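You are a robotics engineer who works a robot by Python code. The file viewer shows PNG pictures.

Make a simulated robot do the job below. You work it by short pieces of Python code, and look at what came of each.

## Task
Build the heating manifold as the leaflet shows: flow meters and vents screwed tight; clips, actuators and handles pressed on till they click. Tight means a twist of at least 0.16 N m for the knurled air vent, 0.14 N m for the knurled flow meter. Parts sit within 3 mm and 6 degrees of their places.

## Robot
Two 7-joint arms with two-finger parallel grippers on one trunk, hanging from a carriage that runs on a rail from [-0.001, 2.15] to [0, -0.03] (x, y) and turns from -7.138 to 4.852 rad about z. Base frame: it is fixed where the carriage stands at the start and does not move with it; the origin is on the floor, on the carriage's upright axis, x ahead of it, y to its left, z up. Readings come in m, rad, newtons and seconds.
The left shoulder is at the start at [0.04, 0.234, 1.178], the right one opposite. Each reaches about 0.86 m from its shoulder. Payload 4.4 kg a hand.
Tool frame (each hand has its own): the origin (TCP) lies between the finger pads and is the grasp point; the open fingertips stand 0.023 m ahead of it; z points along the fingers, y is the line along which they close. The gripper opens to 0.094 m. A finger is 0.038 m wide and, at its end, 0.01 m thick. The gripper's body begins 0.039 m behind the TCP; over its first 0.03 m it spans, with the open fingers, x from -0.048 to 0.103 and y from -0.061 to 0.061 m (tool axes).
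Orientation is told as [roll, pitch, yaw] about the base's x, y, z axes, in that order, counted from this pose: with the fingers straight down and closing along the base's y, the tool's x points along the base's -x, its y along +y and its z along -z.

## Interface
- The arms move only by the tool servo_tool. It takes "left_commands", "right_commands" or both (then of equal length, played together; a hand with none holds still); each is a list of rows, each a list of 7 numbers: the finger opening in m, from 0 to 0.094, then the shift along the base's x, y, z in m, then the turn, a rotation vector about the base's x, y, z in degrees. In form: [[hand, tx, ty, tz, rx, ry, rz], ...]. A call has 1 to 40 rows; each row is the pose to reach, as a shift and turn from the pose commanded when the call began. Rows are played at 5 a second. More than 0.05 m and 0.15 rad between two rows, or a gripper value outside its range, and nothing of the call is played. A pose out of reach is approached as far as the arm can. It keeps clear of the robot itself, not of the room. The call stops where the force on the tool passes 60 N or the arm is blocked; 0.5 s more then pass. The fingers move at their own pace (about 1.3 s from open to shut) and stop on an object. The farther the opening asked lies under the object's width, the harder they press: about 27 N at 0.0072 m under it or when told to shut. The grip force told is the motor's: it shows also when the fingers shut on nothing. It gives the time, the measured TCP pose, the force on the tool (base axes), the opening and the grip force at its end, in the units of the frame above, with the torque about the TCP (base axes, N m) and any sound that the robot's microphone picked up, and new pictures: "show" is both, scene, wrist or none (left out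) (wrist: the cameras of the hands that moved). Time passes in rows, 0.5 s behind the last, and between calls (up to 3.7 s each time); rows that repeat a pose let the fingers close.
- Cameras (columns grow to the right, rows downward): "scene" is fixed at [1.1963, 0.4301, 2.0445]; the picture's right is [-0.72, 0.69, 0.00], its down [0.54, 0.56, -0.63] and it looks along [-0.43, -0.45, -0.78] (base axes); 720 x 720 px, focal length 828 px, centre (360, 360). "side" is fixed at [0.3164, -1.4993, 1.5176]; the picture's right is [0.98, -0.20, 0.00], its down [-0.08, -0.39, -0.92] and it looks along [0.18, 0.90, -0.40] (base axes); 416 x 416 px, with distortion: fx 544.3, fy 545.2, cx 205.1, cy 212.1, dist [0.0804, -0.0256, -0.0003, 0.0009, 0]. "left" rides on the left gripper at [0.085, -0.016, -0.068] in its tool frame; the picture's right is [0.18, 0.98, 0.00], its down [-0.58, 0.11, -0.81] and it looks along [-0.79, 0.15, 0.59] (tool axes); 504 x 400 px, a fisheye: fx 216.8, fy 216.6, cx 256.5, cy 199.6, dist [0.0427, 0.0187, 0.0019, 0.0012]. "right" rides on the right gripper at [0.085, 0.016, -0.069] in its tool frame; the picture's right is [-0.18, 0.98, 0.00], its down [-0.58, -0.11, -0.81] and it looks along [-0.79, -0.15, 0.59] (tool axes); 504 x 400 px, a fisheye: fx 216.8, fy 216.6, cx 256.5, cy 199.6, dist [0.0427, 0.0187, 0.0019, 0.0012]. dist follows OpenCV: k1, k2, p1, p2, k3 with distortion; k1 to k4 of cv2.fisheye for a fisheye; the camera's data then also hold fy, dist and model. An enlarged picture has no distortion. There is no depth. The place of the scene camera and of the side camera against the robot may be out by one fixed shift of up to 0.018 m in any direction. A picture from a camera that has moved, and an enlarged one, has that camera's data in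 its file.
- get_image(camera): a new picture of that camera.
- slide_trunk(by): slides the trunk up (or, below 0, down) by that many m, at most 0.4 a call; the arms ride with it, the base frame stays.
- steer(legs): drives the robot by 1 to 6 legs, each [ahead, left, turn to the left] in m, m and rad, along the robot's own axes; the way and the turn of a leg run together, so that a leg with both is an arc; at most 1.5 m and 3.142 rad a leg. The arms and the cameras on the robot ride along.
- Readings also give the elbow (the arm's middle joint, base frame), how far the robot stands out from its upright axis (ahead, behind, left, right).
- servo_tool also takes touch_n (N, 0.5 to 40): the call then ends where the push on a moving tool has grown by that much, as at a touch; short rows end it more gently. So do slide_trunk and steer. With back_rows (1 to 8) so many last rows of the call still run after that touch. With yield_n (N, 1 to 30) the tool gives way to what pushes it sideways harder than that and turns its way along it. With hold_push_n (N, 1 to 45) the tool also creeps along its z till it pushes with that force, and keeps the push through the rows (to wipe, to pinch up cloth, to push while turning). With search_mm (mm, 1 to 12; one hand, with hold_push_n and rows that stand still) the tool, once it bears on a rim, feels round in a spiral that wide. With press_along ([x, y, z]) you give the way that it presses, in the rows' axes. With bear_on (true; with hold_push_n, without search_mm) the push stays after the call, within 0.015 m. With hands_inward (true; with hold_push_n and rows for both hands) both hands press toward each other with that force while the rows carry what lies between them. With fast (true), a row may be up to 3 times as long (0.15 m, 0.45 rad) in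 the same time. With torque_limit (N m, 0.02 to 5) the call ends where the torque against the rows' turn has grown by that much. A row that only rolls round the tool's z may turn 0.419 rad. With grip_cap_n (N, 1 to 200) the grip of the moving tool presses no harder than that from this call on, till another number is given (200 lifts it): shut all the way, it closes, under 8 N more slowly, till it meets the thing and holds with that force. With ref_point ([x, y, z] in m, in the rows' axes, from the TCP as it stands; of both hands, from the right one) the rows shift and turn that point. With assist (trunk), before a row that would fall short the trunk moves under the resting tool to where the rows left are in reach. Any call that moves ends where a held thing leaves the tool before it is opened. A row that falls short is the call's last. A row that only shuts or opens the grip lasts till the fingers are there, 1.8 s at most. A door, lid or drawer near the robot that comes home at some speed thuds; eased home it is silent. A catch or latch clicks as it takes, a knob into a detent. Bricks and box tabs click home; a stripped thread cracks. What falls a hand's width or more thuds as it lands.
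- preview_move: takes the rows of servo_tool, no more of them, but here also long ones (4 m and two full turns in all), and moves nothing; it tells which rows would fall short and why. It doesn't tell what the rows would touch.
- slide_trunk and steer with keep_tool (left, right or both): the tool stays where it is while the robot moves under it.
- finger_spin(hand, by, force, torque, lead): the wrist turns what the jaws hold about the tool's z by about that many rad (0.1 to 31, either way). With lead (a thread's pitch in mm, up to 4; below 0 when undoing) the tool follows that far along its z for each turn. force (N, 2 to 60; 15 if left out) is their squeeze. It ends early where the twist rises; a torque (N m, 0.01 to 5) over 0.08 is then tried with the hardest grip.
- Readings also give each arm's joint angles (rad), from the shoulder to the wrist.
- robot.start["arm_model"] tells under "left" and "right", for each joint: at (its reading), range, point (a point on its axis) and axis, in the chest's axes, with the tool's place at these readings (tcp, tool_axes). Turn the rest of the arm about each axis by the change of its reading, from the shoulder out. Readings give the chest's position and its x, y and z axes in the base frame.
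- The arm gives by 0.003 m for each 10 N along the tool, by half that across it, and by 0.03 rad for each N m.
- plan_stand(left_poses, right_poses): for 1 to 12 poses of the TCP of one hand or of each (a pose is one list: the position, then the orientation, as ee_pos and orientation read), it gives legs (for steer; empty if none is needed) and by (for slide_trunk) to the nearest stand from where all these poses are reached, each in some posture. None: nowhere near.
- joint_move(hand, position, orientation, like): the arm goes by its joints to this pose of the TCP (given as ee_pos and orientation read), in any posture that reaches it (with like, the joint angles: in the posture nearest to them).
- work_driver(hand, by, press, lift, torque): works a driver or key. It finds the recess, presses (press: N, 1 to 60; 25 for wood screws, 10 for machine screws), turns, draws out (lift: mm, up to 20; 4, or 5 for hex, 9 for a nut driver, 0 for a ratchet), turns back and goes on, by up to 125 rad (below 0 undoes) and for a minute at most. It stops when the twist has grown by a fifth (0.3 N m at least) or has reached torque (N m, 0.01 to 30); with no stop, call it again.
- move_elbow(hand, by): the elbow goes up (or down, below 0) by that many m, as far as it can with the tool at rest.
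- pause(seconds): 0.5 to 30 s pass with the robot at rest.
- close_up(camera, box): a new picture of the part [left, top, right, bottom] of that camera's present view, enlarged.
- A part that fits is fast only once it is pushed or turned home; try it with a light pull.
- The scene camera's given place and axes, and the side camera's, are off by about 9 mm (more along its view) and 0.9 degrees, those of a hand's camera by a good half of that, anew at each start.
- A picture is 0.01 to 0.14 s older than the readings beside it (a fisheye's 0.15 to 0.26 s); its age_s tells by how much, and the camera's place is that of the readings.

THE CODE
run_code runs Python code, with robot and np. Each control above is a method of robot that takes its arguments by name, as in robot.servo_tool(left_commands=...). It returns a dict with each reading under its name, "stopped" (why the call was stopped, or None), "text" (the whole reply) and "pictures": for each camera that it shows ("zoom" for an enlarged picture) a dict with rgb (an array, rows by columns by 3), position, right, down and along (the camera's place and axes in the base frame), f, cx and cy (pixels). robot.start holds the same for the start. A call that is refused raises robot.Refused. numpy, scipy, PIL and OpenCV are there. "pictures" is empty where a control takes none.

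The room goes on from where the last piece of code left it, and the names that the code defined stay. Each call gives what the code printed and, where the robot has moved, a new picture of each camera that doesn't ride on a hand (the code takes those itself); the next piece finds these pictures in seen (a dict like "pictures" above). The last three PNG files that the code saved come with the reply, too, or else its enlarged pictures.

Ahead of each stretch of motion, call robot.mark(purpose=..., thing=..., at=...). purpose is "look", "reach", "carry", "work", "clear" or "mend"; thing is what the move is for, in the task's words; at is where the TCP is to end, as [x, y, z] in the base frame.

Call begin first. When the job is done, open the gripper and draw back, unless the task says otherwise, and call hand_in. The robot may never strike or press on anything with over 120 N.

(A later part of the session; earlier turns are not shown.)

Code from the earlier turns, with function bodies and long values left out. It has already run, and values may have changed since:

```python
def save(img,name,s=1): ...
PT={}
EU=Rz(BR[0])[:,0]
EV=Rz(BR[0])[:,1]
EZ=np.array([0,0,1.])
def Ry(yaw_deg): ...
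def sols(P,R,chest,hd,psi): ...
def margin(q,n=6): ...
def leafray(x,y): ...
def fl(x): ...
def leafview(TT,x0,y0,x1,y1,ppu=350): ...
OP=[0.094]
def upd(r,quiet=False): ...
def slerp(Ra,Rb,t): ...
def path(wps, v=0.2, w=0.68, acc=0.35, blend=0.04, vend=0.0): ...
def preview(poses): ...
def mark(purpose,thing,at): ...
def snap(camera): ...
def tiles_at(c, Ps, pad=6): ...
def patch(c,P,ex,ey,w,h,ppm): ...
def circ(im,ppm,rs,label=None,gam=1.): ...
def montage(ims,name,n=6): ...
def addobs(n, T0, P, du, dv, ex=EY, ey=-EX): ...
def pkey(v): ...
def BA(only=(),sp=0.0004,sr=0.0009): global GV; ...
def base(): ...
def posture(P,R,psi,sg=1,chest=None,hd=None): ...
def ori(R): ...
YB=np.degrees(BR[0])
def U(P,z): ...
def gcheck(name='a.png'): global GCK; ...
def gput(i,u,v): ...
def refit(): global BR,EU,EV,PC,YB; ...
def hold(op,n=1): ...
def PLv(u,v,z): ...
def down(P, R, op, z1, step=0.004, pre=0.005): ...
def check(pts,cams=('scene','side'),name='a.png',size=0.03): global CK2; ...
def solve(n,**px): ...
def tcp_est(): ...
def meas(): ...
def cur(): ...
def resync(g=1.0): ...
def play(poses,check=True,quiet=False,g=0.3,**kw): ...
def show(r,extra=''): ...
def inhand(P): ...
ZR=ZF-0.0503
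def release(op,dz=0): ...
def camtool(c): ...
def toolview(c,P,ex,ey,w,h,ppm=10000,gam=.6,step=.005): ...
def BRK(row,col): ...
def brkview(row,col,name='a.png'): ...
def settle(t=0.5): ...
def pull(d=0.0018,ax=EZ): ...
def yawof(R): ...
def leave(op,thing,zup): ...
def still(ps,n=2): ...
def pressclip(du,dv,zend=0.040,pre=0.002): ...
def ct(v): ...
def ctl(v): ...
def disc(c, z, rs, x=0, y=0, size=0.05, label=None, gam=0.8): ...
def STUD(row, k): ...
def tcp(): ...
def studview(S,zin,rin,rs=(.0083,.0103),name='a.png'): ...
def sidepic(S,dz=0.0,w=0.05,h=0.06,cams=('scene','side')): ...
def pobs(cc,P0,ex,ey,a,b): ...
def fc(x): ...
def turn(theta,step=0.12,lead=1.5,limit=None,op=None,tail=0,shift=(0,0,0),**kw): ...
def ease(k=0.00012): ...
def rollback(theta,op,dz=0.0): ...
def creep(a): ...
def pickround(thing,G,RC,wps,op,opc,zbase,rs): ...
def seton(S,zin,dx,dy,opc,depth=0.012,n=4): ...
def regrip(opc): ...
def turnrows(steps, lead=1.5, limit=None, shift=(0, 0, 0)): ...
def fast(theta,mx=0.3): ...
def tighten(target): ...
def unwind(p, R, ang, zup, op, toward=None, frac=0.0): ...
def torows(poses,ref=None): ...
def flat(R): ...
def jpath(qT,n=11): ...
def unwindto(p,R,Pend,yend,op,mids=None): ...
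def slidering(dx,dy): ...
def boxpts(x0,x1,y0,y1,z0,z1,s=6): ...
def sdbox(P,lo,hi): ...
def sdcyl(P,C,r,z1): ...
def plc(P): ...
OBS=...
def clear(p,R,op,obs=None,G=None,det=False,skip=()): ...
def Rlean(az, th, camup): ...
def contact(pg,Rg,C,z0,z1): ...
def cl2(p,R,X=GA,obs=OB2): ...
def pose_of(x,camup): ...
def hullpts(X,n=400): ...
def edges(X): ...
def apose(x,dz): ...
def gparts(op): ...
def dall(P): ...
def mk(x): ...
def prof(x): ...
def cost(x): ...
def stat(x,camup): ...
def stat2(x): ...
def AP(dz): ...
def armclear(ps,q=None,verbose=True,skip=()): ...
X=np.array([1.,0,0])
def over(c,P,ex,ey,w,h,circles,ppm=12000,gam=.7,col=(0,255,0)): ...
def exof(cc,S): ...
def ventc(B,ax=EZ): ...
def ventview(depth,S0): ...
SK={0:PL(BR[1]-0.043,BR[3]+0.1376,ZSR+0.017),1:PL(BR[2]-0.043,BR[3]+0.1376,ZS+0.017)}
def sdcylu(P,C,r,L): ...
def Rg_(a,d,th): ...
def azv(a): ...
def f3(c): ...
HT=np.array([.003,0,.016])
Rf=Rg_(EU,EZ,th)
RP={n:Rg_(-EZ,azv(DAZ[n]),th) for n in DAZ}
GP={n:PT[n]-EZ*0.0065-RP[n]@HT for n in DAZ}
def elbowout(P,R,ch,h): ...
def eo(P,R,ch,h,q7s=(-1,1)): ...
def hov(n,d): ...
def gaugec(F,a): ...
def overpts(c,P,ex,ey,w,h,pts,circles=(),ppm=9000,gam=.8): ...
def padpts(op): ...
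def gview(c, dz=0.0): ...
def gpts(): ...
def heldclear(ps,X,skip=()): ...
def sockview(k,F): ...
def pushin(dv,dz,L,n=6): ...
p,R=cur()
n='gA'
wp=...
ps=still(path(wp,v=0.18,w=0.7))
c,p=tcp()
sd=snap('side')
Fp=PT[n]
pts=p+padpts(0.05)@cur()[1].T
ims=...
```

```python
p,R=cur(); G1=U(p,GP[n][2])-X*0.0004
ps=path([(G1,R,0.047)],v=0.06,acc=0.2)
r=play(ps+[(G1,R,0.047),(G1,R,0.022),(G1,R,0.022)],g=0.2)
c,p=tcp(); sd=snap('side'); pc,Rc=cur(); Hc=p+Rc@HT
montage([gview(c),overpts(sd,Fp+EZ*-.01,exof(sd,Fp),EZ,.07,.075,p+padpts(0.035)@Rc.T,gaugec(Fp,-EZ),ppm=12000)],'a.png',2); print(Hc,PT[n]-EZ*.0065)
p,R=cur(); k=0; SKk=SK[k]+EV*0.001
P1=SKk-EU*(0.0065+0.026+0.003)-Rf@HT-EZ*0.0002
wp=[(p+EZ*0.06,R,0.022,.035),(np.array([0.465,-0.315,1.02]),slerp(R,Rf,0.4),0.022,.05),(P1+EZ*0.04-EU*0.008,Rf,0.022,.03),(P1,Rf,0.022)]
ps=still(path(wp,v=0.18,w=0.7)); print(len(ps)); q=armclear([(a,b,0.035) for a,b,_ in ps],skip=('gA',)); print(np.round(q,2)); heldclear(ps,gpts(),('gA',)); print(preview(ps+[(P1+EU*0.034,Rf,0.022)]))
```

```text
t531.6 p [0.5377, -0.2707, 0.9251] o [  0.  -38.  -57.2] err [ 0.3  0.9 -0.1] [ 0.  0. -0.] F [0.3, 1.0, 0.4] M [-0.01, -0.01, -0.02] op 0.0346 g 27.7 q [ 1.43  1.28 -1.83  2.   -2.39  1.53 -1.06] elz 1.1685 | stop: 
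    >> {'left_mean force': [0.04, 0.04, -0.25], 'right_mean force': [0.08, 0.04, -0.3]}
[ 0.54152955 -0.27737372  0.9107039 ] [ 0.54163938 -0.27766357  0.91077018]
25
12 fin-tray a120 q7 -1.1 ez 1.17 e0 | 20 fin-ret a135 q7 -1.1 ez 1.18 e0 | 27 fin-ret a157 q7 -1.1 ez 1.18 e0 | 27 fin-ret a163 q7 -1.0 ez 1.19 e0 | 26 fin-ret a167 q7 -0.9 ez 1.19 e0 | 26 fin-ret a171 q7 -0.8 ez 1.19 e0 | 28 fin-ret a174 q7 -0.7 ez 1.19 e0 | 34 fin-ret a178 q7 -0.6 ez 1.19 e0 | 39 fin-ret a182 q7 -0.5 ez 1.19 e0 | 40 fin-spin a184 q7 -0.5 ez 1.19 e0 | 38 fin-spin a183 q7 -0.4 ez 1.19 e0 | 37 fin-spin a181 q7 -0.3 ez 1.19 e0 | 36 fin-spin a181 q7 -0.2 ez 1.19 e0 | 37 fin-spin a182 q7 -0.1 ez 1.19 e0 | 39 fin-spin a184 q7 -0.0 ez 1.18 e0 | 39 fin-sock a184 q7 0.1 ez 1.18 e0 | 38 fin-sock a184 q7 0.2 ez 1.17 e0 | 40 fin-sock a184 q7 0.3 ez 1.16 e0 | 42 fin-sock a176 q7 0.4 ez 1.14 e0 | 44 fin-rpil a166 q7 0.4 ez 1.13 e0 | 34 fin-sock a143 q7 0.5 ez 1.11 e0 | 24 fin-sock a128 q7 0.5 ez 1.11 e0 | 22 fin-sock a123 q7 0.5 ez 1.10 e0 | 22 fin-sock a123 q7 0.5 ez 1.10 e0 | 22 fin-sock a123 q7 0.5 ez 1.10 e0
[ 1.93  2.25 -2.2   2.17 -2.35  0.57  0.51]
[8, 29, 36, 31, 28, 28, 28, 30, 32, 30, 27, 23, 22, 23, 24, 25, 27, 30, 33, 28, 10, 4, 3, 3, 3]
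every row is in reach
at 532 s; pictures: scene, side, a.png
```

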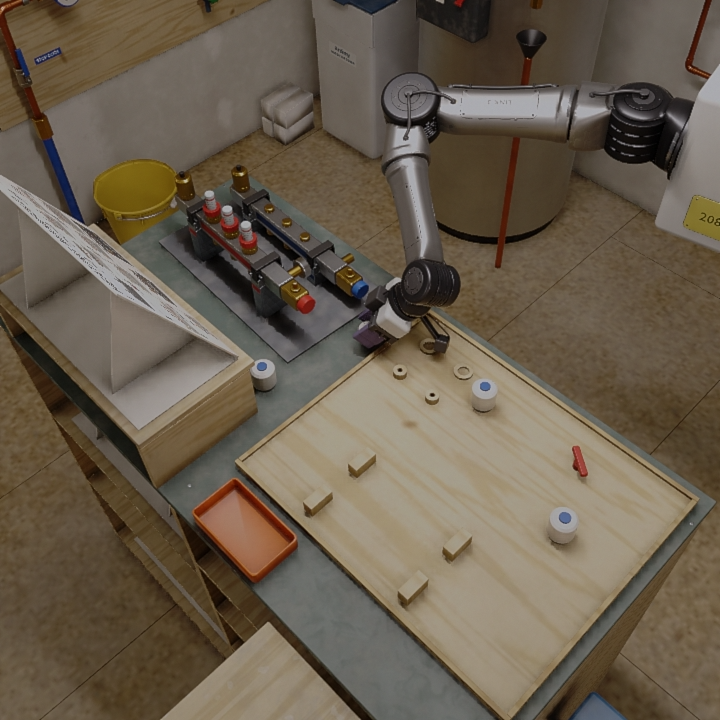

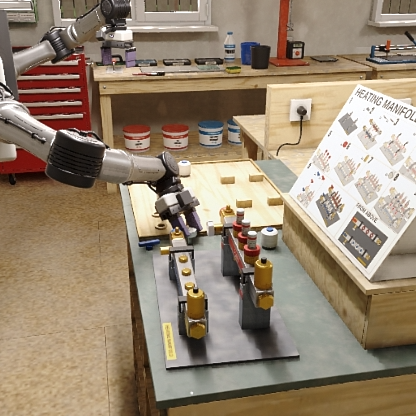

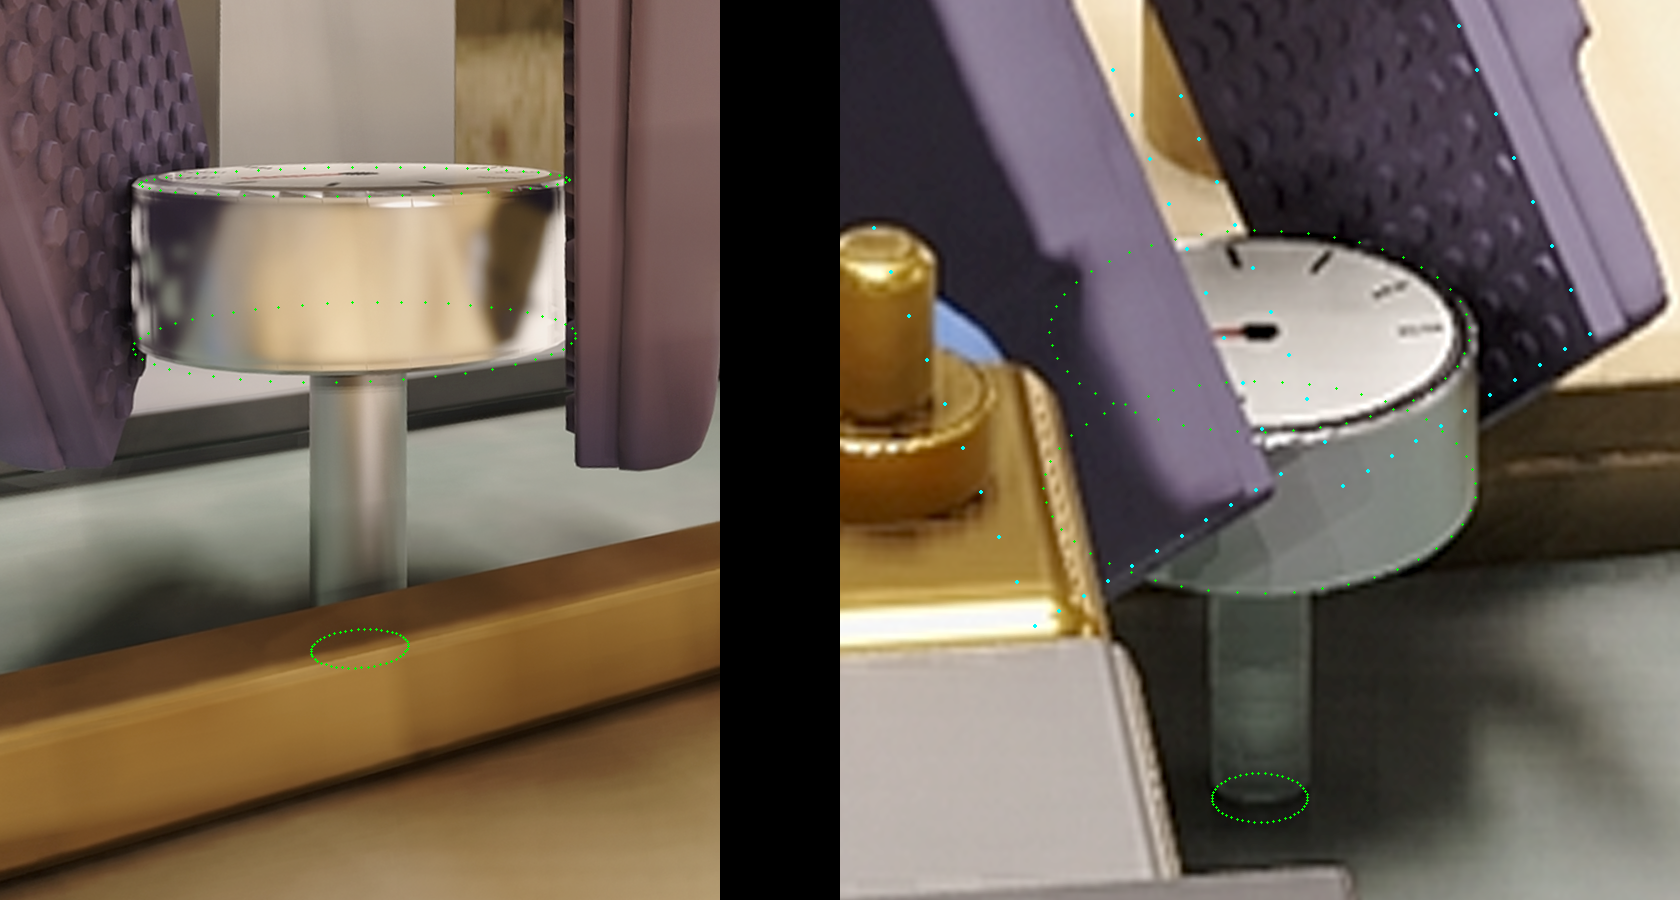

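```python
mark('carry','gauge',SKk-EU*0.0055-Rf@HT)
r=play(ps); sockview(0,SK[0]-EU*0.043)
```

```text
t536.7 p [0.4009, -0.4093, 0.9431] o [  0.1  51.9 177. ] err [-0.1 -0.3 -0. ] [-0.1  0.2  0.1] F [0.1, 0.4, 0.0] M [-0.02, 0.01, 0.01] op 0.0346 g 27.2 q [ 1.96  2.26 -2.21  2.17 -2.34  0.59  0.49] elz 1.0978 | stop: 
    >> {'left_mean force': [0.58, 0.01, 0.14], 'right_mean force': [0.27, 0.12, -0.06]}
head est [-138.80657156  127.74950716  935.87632226] socket [-103.22281587  127.16860257  935.83398592]
at 537 s; pictures: scene, side, a.png
```

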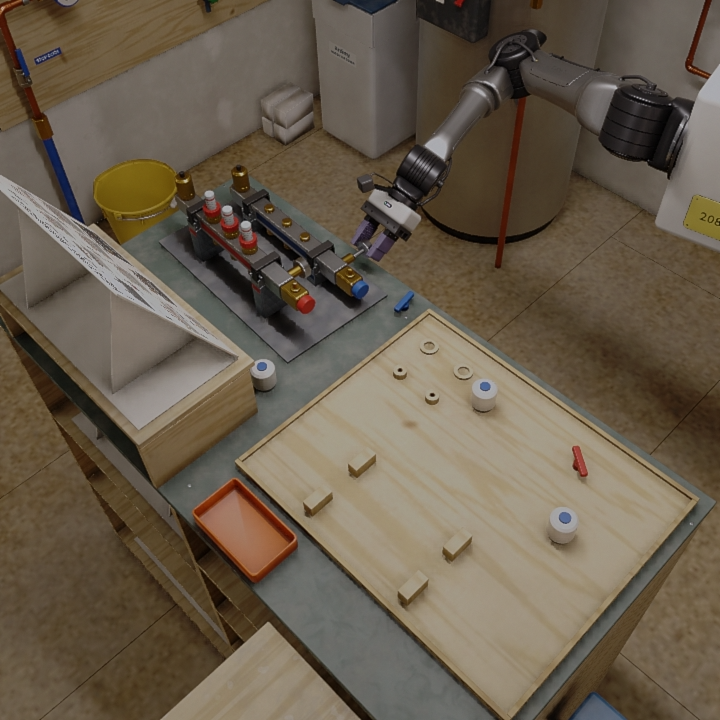

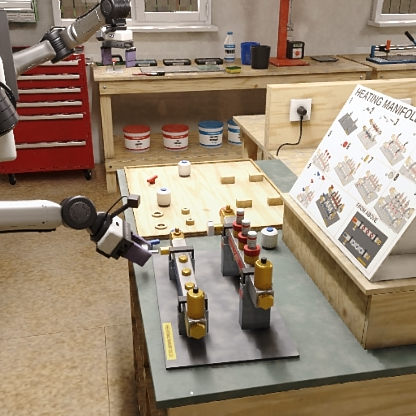

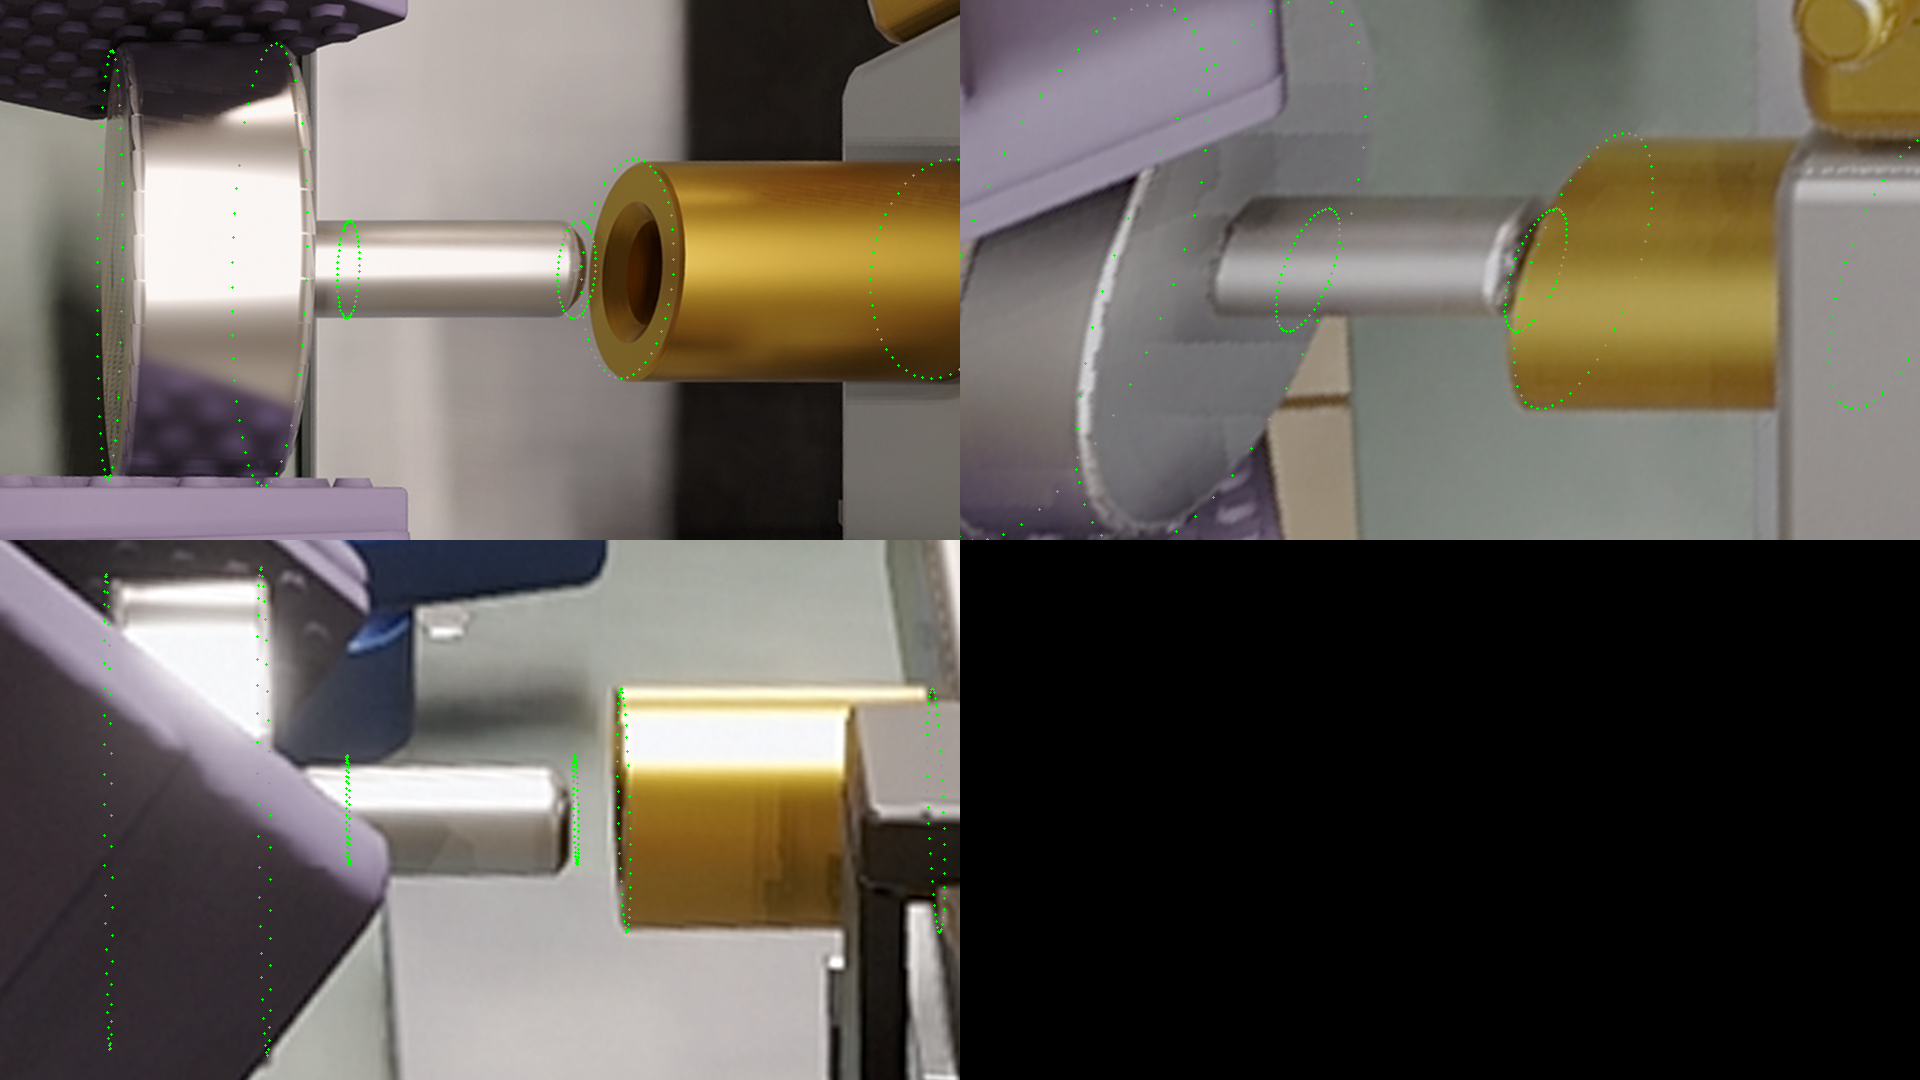

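```python
mark('work','gauge',cur()[0]+EU*0.0303)
r=pushin(-0.35,1.25,0.033,n=5); sockview(0,SK[0]-EU*0.013)
```

```text
t539.3 p [0.4314, -0.4106, 0.9438] o [  0.2  51.9 177. ] err [ 0.   0.5 -0.6] [-0.1  0.1 -0. ] F [-0.5, -0.1, 0.5] M [0.0, 0.0, 0.01] op 0.0346 g 26.9 q [ 2.01  2.17 -2.25  2.11 -2.35  0.6   0.53] elz 1.0977 | stop: stopped in row 10 (right hand): the force on the tool changed by as much as was asked; the commanded pose now 
went in 30.5 mm None
head est [-108.47283344  127.51267096  936.79626575] socket [-103.22281587  127.16860257  935.83398592]
at 539 s; pictures: scene, side, a.png
```

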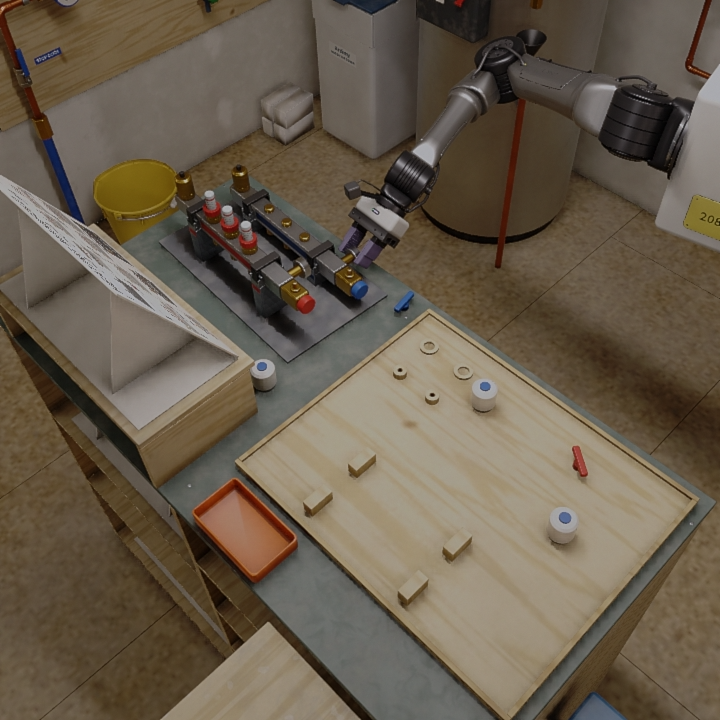

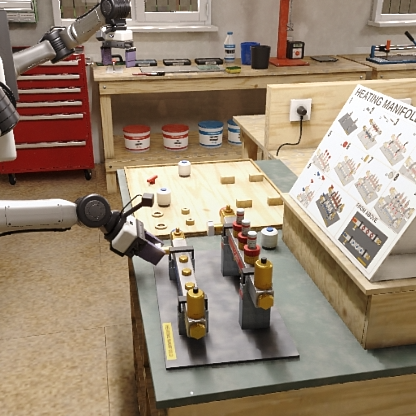

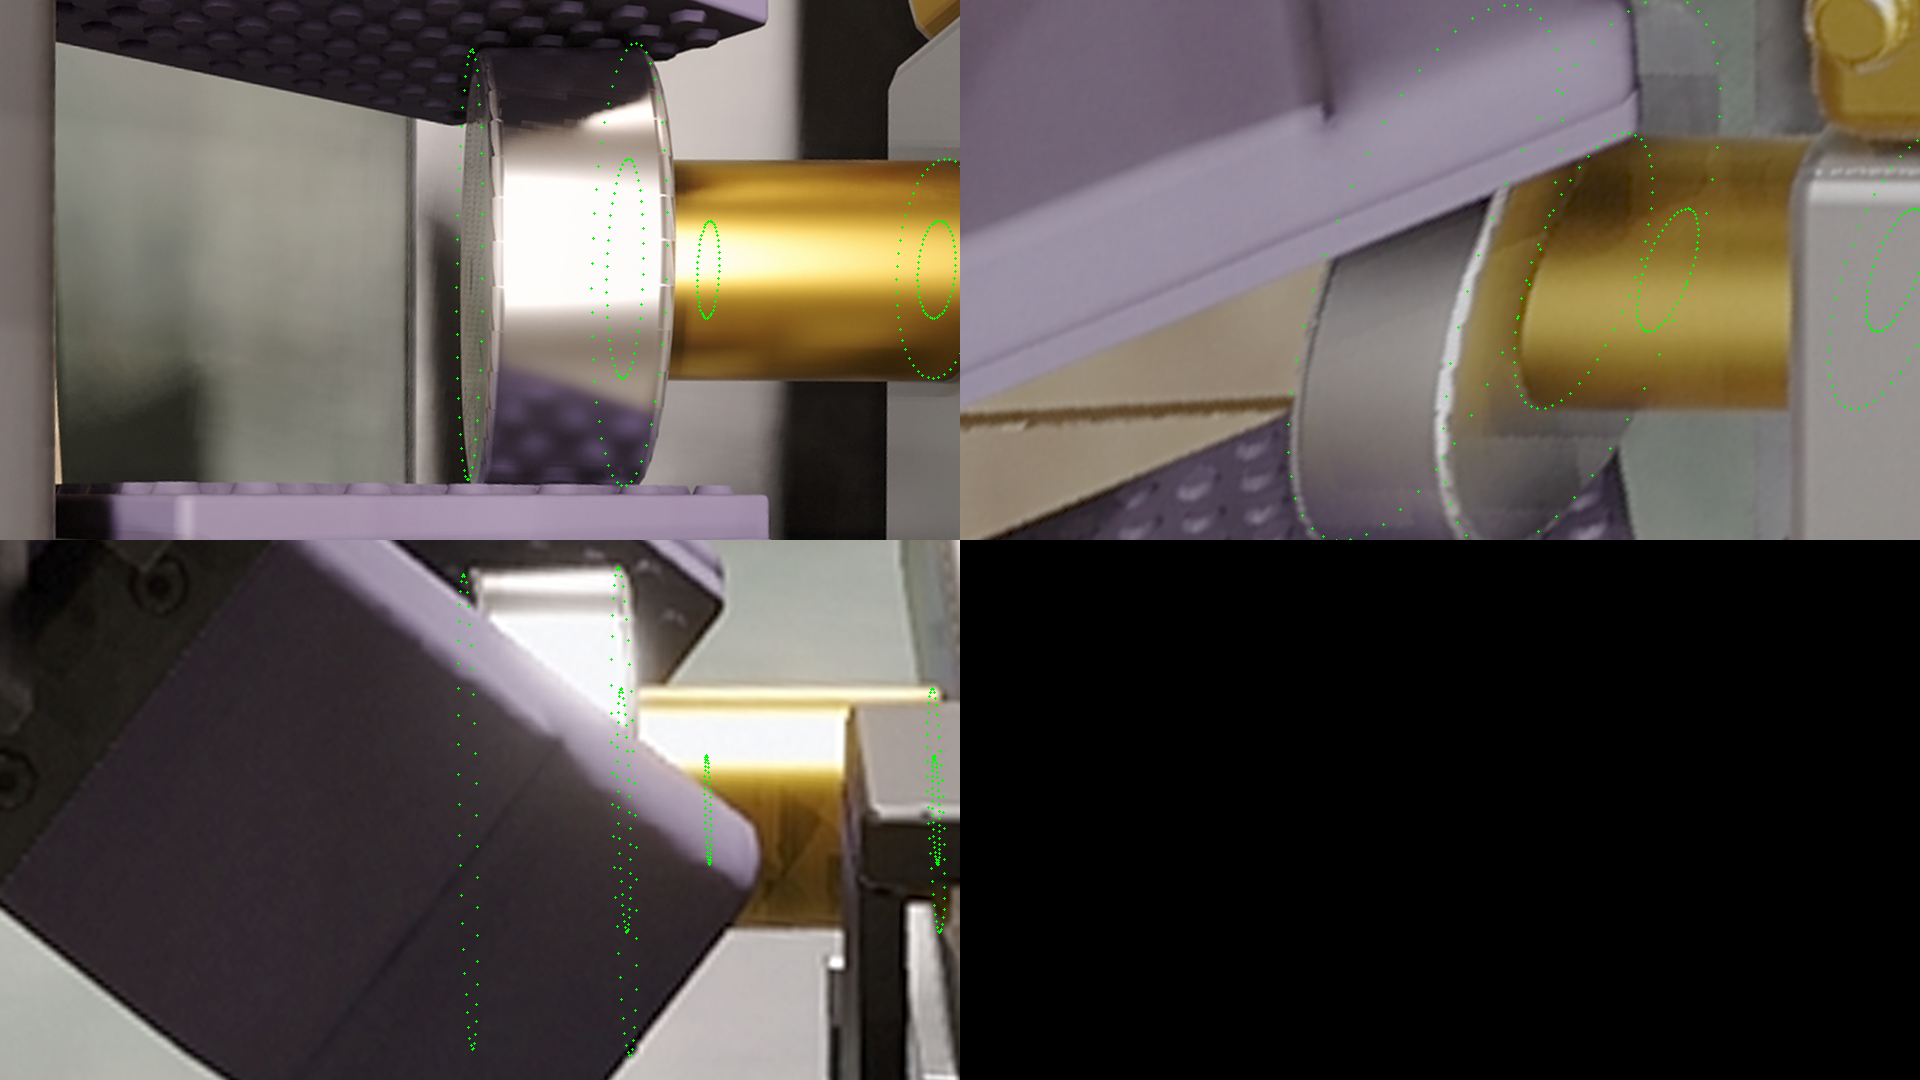

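```python
p,R=cur(); del OBS['gA']; OBS['G0']=lambda P:sdcylu(P,SK[0]-EU*0.0125,.018,.013)
mark('clear','gauge',p-R[:,2]*0.045)
r=play([(p,R,0.045)],g=0,quiet=True,check=False)
sc=snap('scene'); sd=snap('side')
def actc(B): return [(B,.019),(B+EZ*.009,.021),(B+EZ*.041,.021),(B+EZ*.049,.016),(B+EZ*.052,.008)]
ZA={'aA':0.878,'aB':0.8872,'aC':0.8872}; ims=[]
for n in ZA:
    B=U(PT[n],ZA[n]); ims+=[over(sc,B+EZ*.025,exof(sc,B),EZ,.06,.12,actc(B),ppm=5500),over(sd,B+EZ*.025,exof(sd,B),EZ,.06,.12,actc(B),ppm=5500,gam=.9)]
montage(ims,'a.png',6)
G=gparts(0.054); res=[]; CA=U(PT['aA'],0.908)
for az in range(110,200,10):
    for t_ in(10,15,20,25):
        for xo in(0,-0.005):
            Rg=Rlean(az,t_,0); pg=CA-Rg@np.array([xo,0,0.009]); c=clear(pg,Rg,0.054,G=G,skip=('aA','table')); res.append((float(c[0]),az,t_,xo,c[1:]))
for t_ in(10,15,20,25): print(sorted([a for a in res if a[2]==t_],key=lambda a:-a[0])[:4])
```

```text
[(4.4, 170, 10, -0.005, ('dark', 'lid')), (2.9, 160, 10, -0.005, ('dark', 'lid')), (2.2, 150, 10, -0.005, ('dark', 'lid')), (1.1, 180, 10, 0, ('cam', 'flow'))]
[(11.5, 170, 15, -0.005, ('dark', 'lid')), (9.7, 160, 15, -0.005, ('dark', 'lid')), (8.8, 150, 15, -0.005, ('dark', 'lid')), (6.6, 170, 15, 0, ('dark', 'lid'))]
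[(17.1, 170, 20, -0.005, ('flange', 'flow')), (16.1, 160, 20, -0.005, ('dark', 'lid')), (13.2, 170, 20, 0, ('dark', 'lid')), (12.8, 150, 20, -0.005, ('fing', 'box'))]
[(12.8, 160, 25, 0, ('fing', 'box')), (12.6, 170, 25, 0, ('flange', 'flow')), (11.7, 160, 25, -0.005, ('body', 'flow')), (9.4, 170, 25, -0.005, ('flange', 'flow'))]
at 540 s; pictures: scene, side, a.png
```

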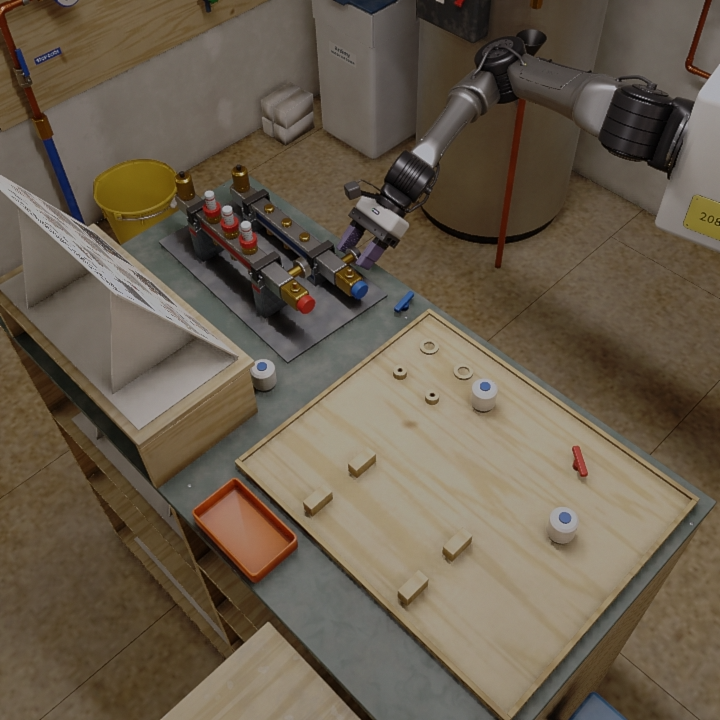

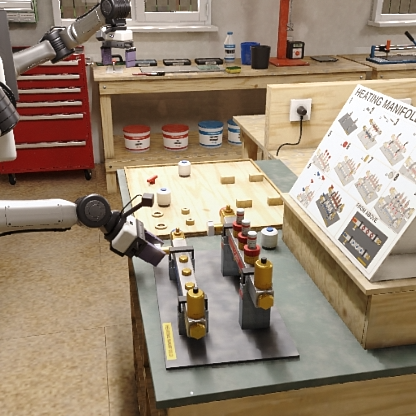

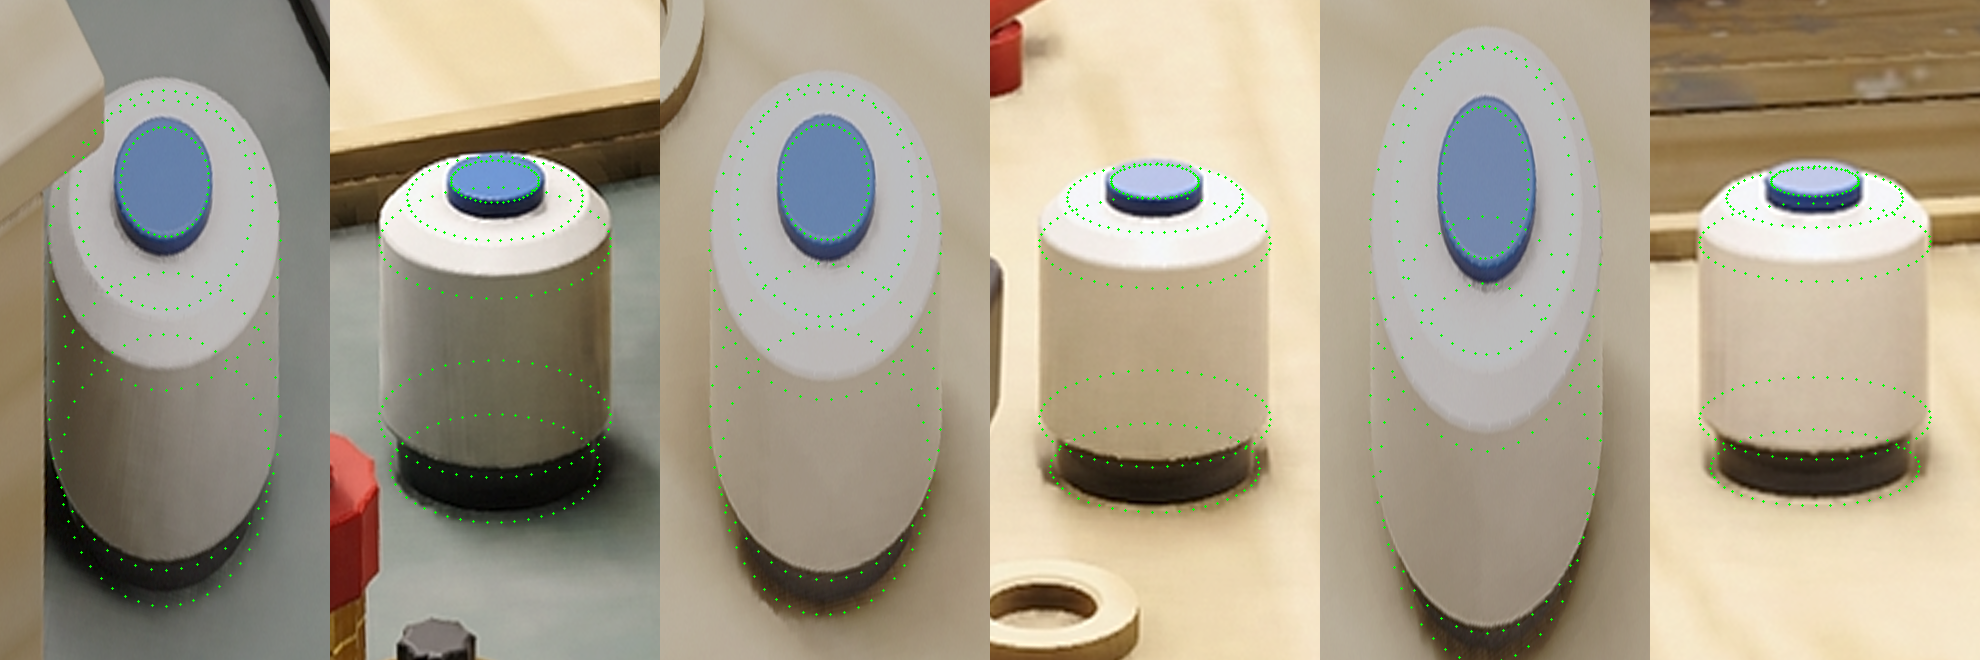

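```python
def actc(B): return [(B,.0175),(B+EZ*.010,.021),(B+EZ*.044,.021),(B+EZ*.049,.017),(B+EZ*.0523,.0087)]
ZA['aA']=0.8787
RGa=Rlean(157,20,0); CA=U(PT['aA'],0.909); TA=np.array([-0.004,0,0.009]); PGa=CA-RGa@TA; la=azv(157)
p,R=cur()
wp=[(p-R[:,2]*0.04+EZ*0.012,R,0.045,.025),(np.array([0.47,-0.36,1.07]),slerp(R,RGa,0.3),0.052,.05),(np.array([0.64,-0.295,1.075]),slerp(R,RGa,0.85),0.056,.05),(PGa+EZ*0.10+la*0.012,RGa,0.056,.03),(PGa+EZ*0.04+la*0.004,RGa,0.056,.02),(PGa,RGa,0.056)]
ps=path(wp,v=0.2,w=0.7); print(len(ps)); q=armclear(ps); print(np.round(q,2)); print(preview(ps)); print(f3(clear(PGa,RGa,0.056,det=True)))
```

```text
28
4 fin-G0 a127 q7 0.5 ez 1.10 e0 | 11 fin-G0 a145 q7 0.5 ez 1.11 e0 | 27 fin-G0 a167 q7 0.4 ez 1.13 e0 | 28 fin-G0 a170 q7 0.3 ez 1.15 e0 | 40 fin-G0 a173 q7 0.1 ez 1.16 e0 | 55 fin-rpil a180 q7 -0.0 ez 1.17 e0 | 60 fin-spin a188 q7 -0.2 ez 1.18 e0 | 63 fin-spin a197 q7 -0.3 ez 1.19 e0 | 65 fin-spin a203 q7 -0.4 ez 1.19 e0 | 63 fin-spin a204 q7 -0.6 ez 1.19 e0 | 60 fin-spin a201 q7 -0.7 ez 1.19 e0 | 59 fin-spin a198 q7 -0.8 ez 1.20 e0 | 61 fin-spin a196 q7 -0.9 ez 1.20 e0 | 56 fin-spin a192 q7 -1.1 ez 1.20 e0 | 55 fin-spin a190 q7 -1.2 ez 1.20 e0 | 48 fin-flow a184 q7 -1.3 ez 1.20 e0 | 41 fin-flow a180 q7 -1.4 ez 1.20 e0 | 37 fin-flow a178 q7 -1.6 ez 1.20 e0 | 37 fin-spin a177 q7 -1.7 ez 1.20 e0 | 36 fin-flow a175 q7 -1.8 ez 1.20 e0 | 26 fin-flow a163 q7 -2.0 ez 1.20 e0 | 16 fin-flow a144 q7 -2.1 ez 1.20 e0 | 24 fin-lid a125 q7 -2.3 ez 1.19 e0 | 16 fin-lid a95 q7 -2.4 ez 1.18 e0 | 9 fin-aA a69 q7 -2.4 ez 1.17 e0 | 7 fin-aA a50 q7 -2.4 ez 1.16 e0 | 7 fin-aA a37 q7 -2.4 ez 1.15 e0 | 7 fin-aA a33 q7 -2.4 ez 1.15 e0
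[ 1.37  1.   -1.64  1.02 -1.77  1.04 -2.43]
every row is in reach
7:fin-aA 10:fin-table 14:dar-lid
at 540 s; pictures: scene, side
```

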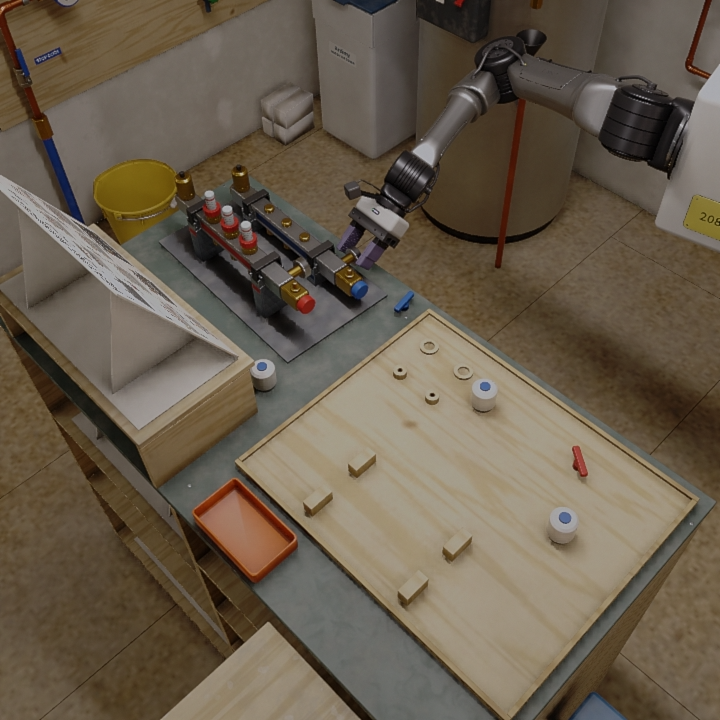

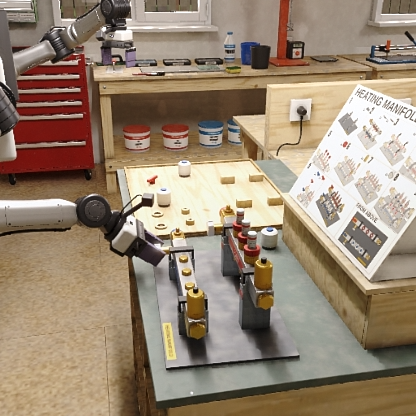

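```python
CA=U(PT['aA'],0.912); PGa=CA-RGa@TA
wp=[(p-R[:,2]*0.04+EZ*0.012,R,0.045,.025),(np.array([0.47,-0.36,1.07]),slerp(R,RGa,0.3),0.052,.05),(np.array([0.64,-0.29,1.08]),slerp(R,RGa,0.9),0.056,.05),(PGa+EZ*0.11+la*0.014,RGa,0.056,.03),(PGa+EZ*0.04+la*0.005,RGa,0.056,.02),(PGa,RGa,0.056)]
ps=path(wp,v=0.2,w=0.7,acc=0.3); print(min(clear(*a,skip=('aA','G0','table')) for a in ps))
mark('reach','actuator',PGa)
r=play(ps+[(PGa,RGa,0.056),(PGa,RGa,0.028),(PGa,RGa,0.028)],g=0.2)
c,p=tcp(); B=U(PT['aA'],ZA['aA']); sd=snap('side')
montage([over(c,B+EZ*.025,exof(c,B),EZ,.07,.085,actc(B),ppm=9000,gam=.9),overpts(sd,B+EZ*.025,exof(sd,B),EZ,.08,.085,p+padpts(0.041)@RGa.T,actc(B),gam=.9)],'a.png',2); print(p,PGa,camtool(c)[0])
```

```text
(np.float64(7.3), 'fing', 'rpil')
t547.2 p [0.7285, -0.3341, 0.9191] o [  0. -20. -23.] err [0.6 1.2 0. ] [ 0.  0. -0.] F [0.0, 0.3, -0.1] M [0.01, 0.0, -0.04] op 0.0412 g 26.8 q [ 1.38  1.   -1.64  1.03 -1.78  1.05 -2.42] elz 1.1512 | stop: 
    >> {'left_mean force': [0.03, 0.0, -0.08], 'right_mean force': [-0.41, 0.1, -0.02]}
[ 0.72758864 -0.33466245  0.91914938] [ 0.72788605 -0.33528152  0.91908915] [ 0.72583688 -0.33445938  0.91931488]
at 547 s; pictures: scene, side, a.png
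```

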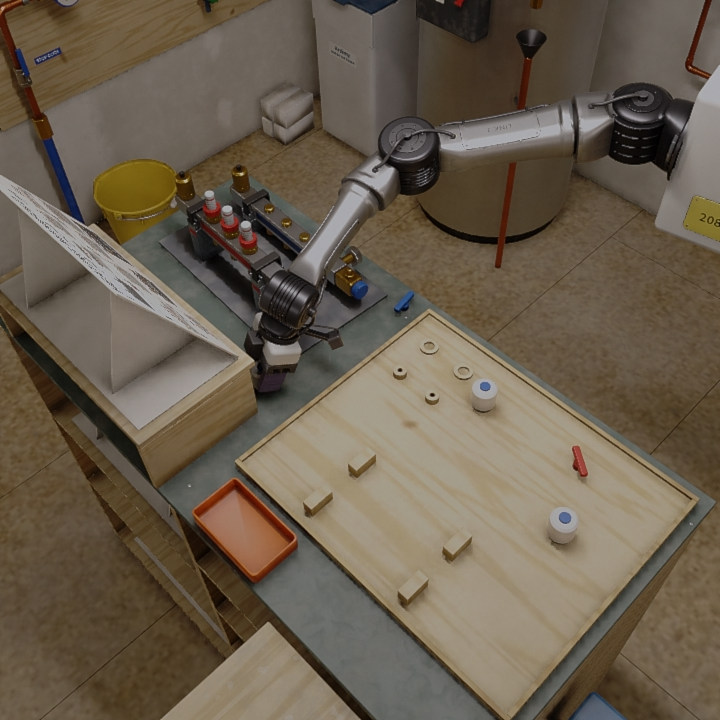

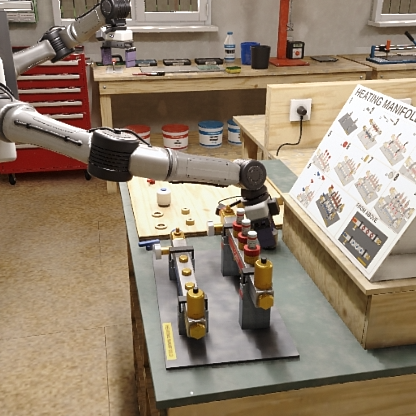

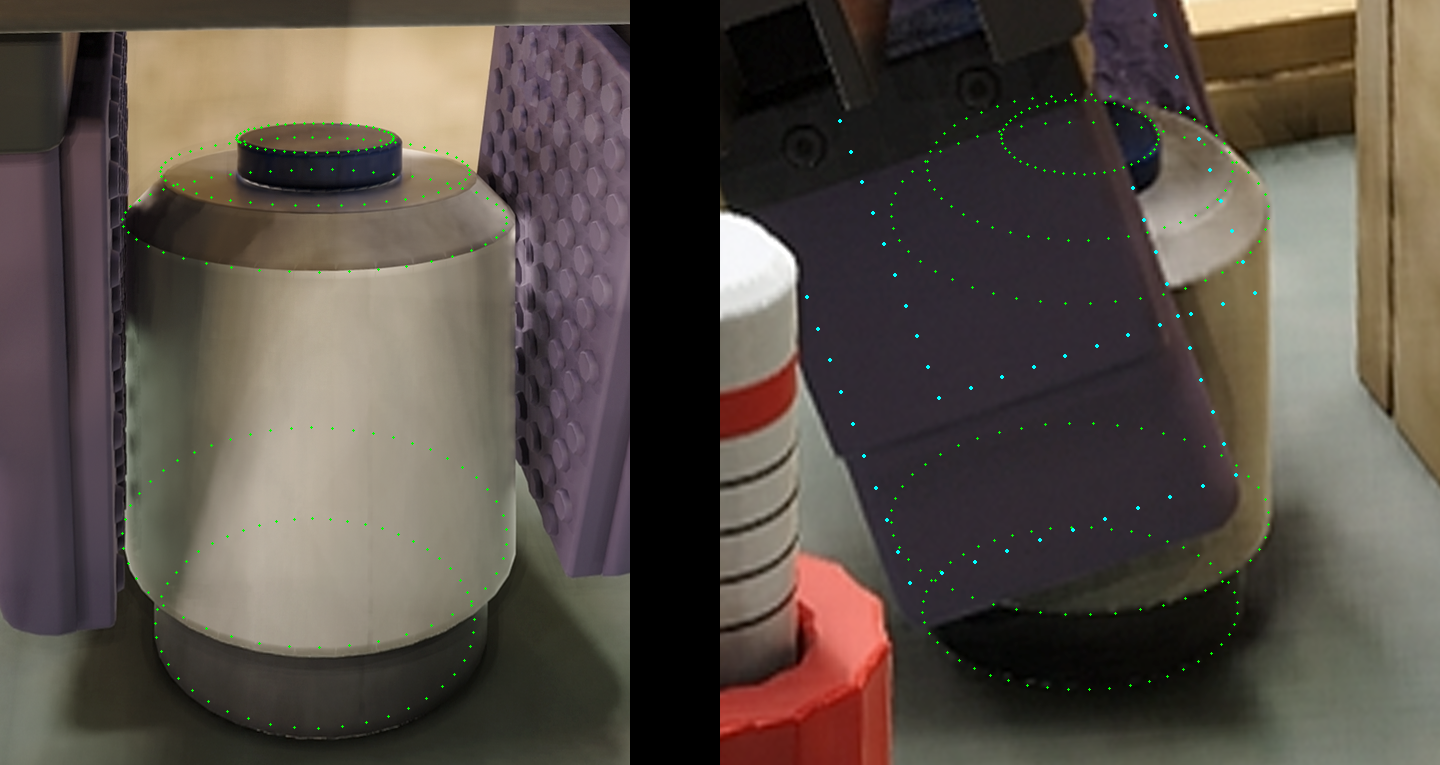

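```python
VT=(B-(p+PGa)/2)@RGa
check({'s%d'%k:(U(STUD(0,k),ZR-0.001),[.0083,.0103]) for k in(1,2,3)},size=0.04)
sd=snap('side'); save(over(sd,SK[0],EU,EZ,.06,.06,gaugec(SK[0]-EU*0.012,EU),ppm=9000),'b.png')
```

```text
at 547 s; pictures: a.png, b.png
```

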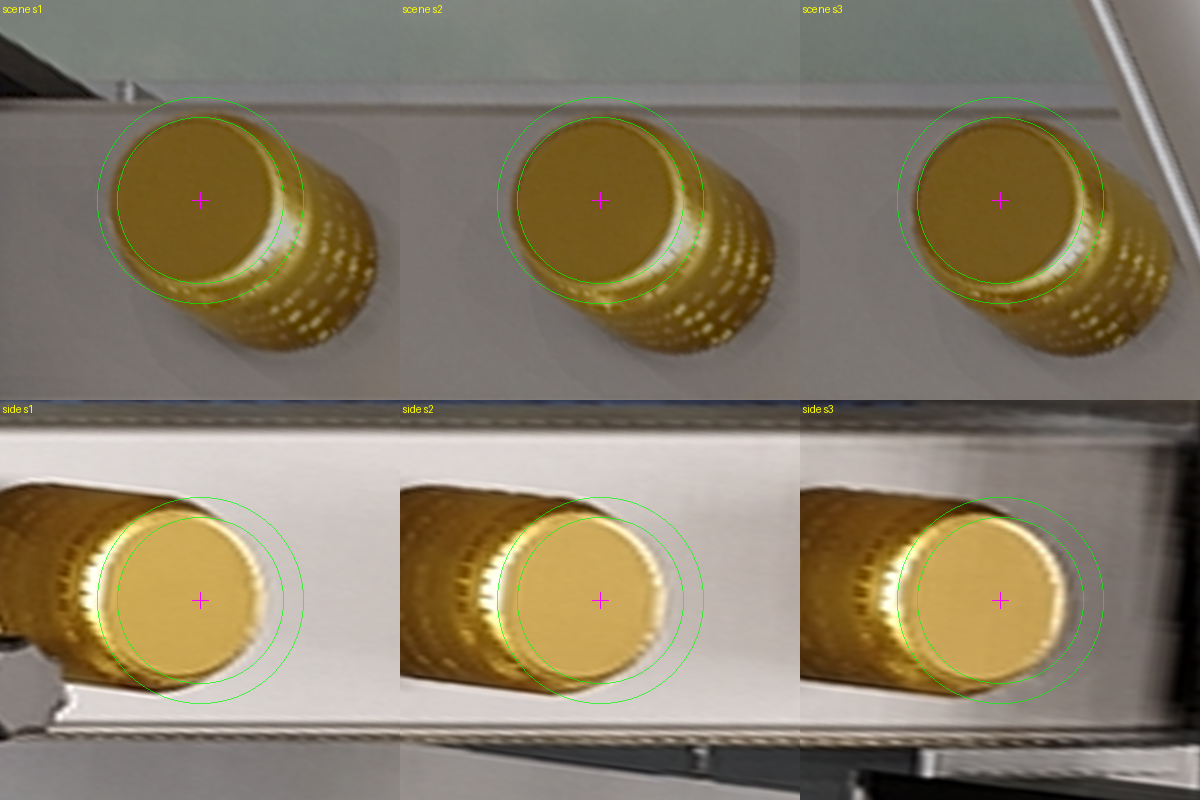

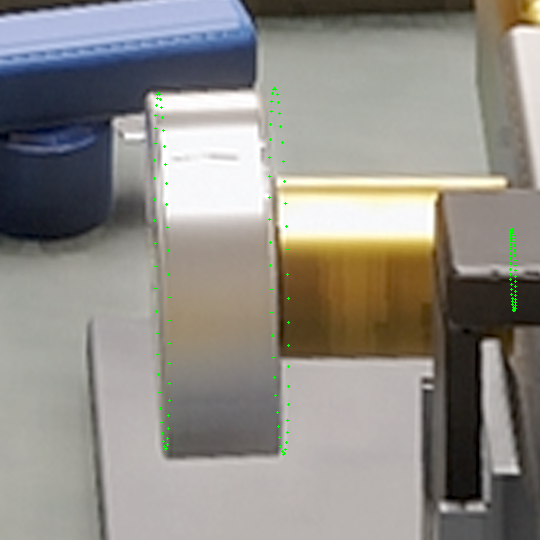

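```python
del OBS['aA']
def apts(VT,R): return np.array([VT+(r_*azv(a)+EZ*z)@R for r_,z in((.0175,0),(.021,.01),(.021,.044)) for a in range(0,360,30)])
def AS(k): return U(STUD(0,k),0.9624)+EU*(-0.0005+0.00013*k)-EV*0.0002
p,R=cur(); S=AS(1); RS=Rlean(90+YB,20,0); H=S+EZ*0.016-RS@VT
wp=[(p+EZ*0.04+la*0.005,R,0.028,.02),(p+EZ*0.11+la*0.016,R,0.028,.03),(np.array([0.63,-0.30,1.095]),slerp(R,RS,0.3),0.028,.05),(np.array([0.50,-0.42,1.085]),slerp(R,RS,0.85),0.028,.06),(H+EZ*0.03+EV*0.01,RS,0.028,.03),(H,RS,0.028)]
ps=still(path(wp)); print(len(ps)); armclear([(a,b,0.041) for a,b,_ in ps]); heldclear(ps,apts(VT,RGa)); print(preview(ps))
print(f3(clear(H-EZ*0.026,RS,0.052,det=True)))
```

```text
21
12 dar-lid a42 q7 -2.4 ez 1.15 e0 | 8 dar-lid a59 q7 -2.4 ez 1.16 e0 | 19 fin-leaf a86 q7 -2.4 ez 1.18 e0 | 20 fin-lid a119 q7 -2.4 ez 1.19 e0 | 32 fin-flow a149 q7 -2.2 ez 1.20 e0 | 39 fin-flow a175 q7 -2.0 ez 1.21 e0 | 53 fin-spin a194 q7 -1.8 ez 1.21 e0 | 58 fin-spin a202 q7 -1.7 ez 1.21 e0 | 55 fin-spin a199 q7 -1.6 ez 1.21 e0 | 54 fin-spin a198 q7 -1.5 ez 1.20 e0 | 64 fin-G1 a199 q7 -1.4 ez 1.20 e0 | 54 fin-G1 a191 q7 -1.4 ez 1.20 e0 | 60 fin-G1 a172 q7 -1.4 ez 1.19 e0 | 68 fin-fpil a154 q7 -1.5 ez 1.19 e0 | 65 bod-fm a142 q7 -1.5 ez 1.19 e0 | 61 fin-rstud a137 q7 -1.6 ez 1.19 e0 | 50 fin-rstud a125 q7 -1.6 ez 1.19 e0 | 36 fin-rstud a115 q7 -1.6 ez 1.19 e0 | 31 fin-rstud a111 q7 -1.6 ez 1.19 e0 | 31 fin-rstud a111 q7 -1.6 ez 1.19 e0 | 31 fin-rstud a111 q7 -1.6 ez 1.19 e0
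[8, 28, 24, 26, 41, 32, 43, 38, 34, 48, 45, 52, 67, 63, 55, 48, 33, 20, 16, 16, 16]
every row is in reach
13:fin-ret 17:fin-rstud 21:fin-rpil
at 547 s; pictures: scene, side
```

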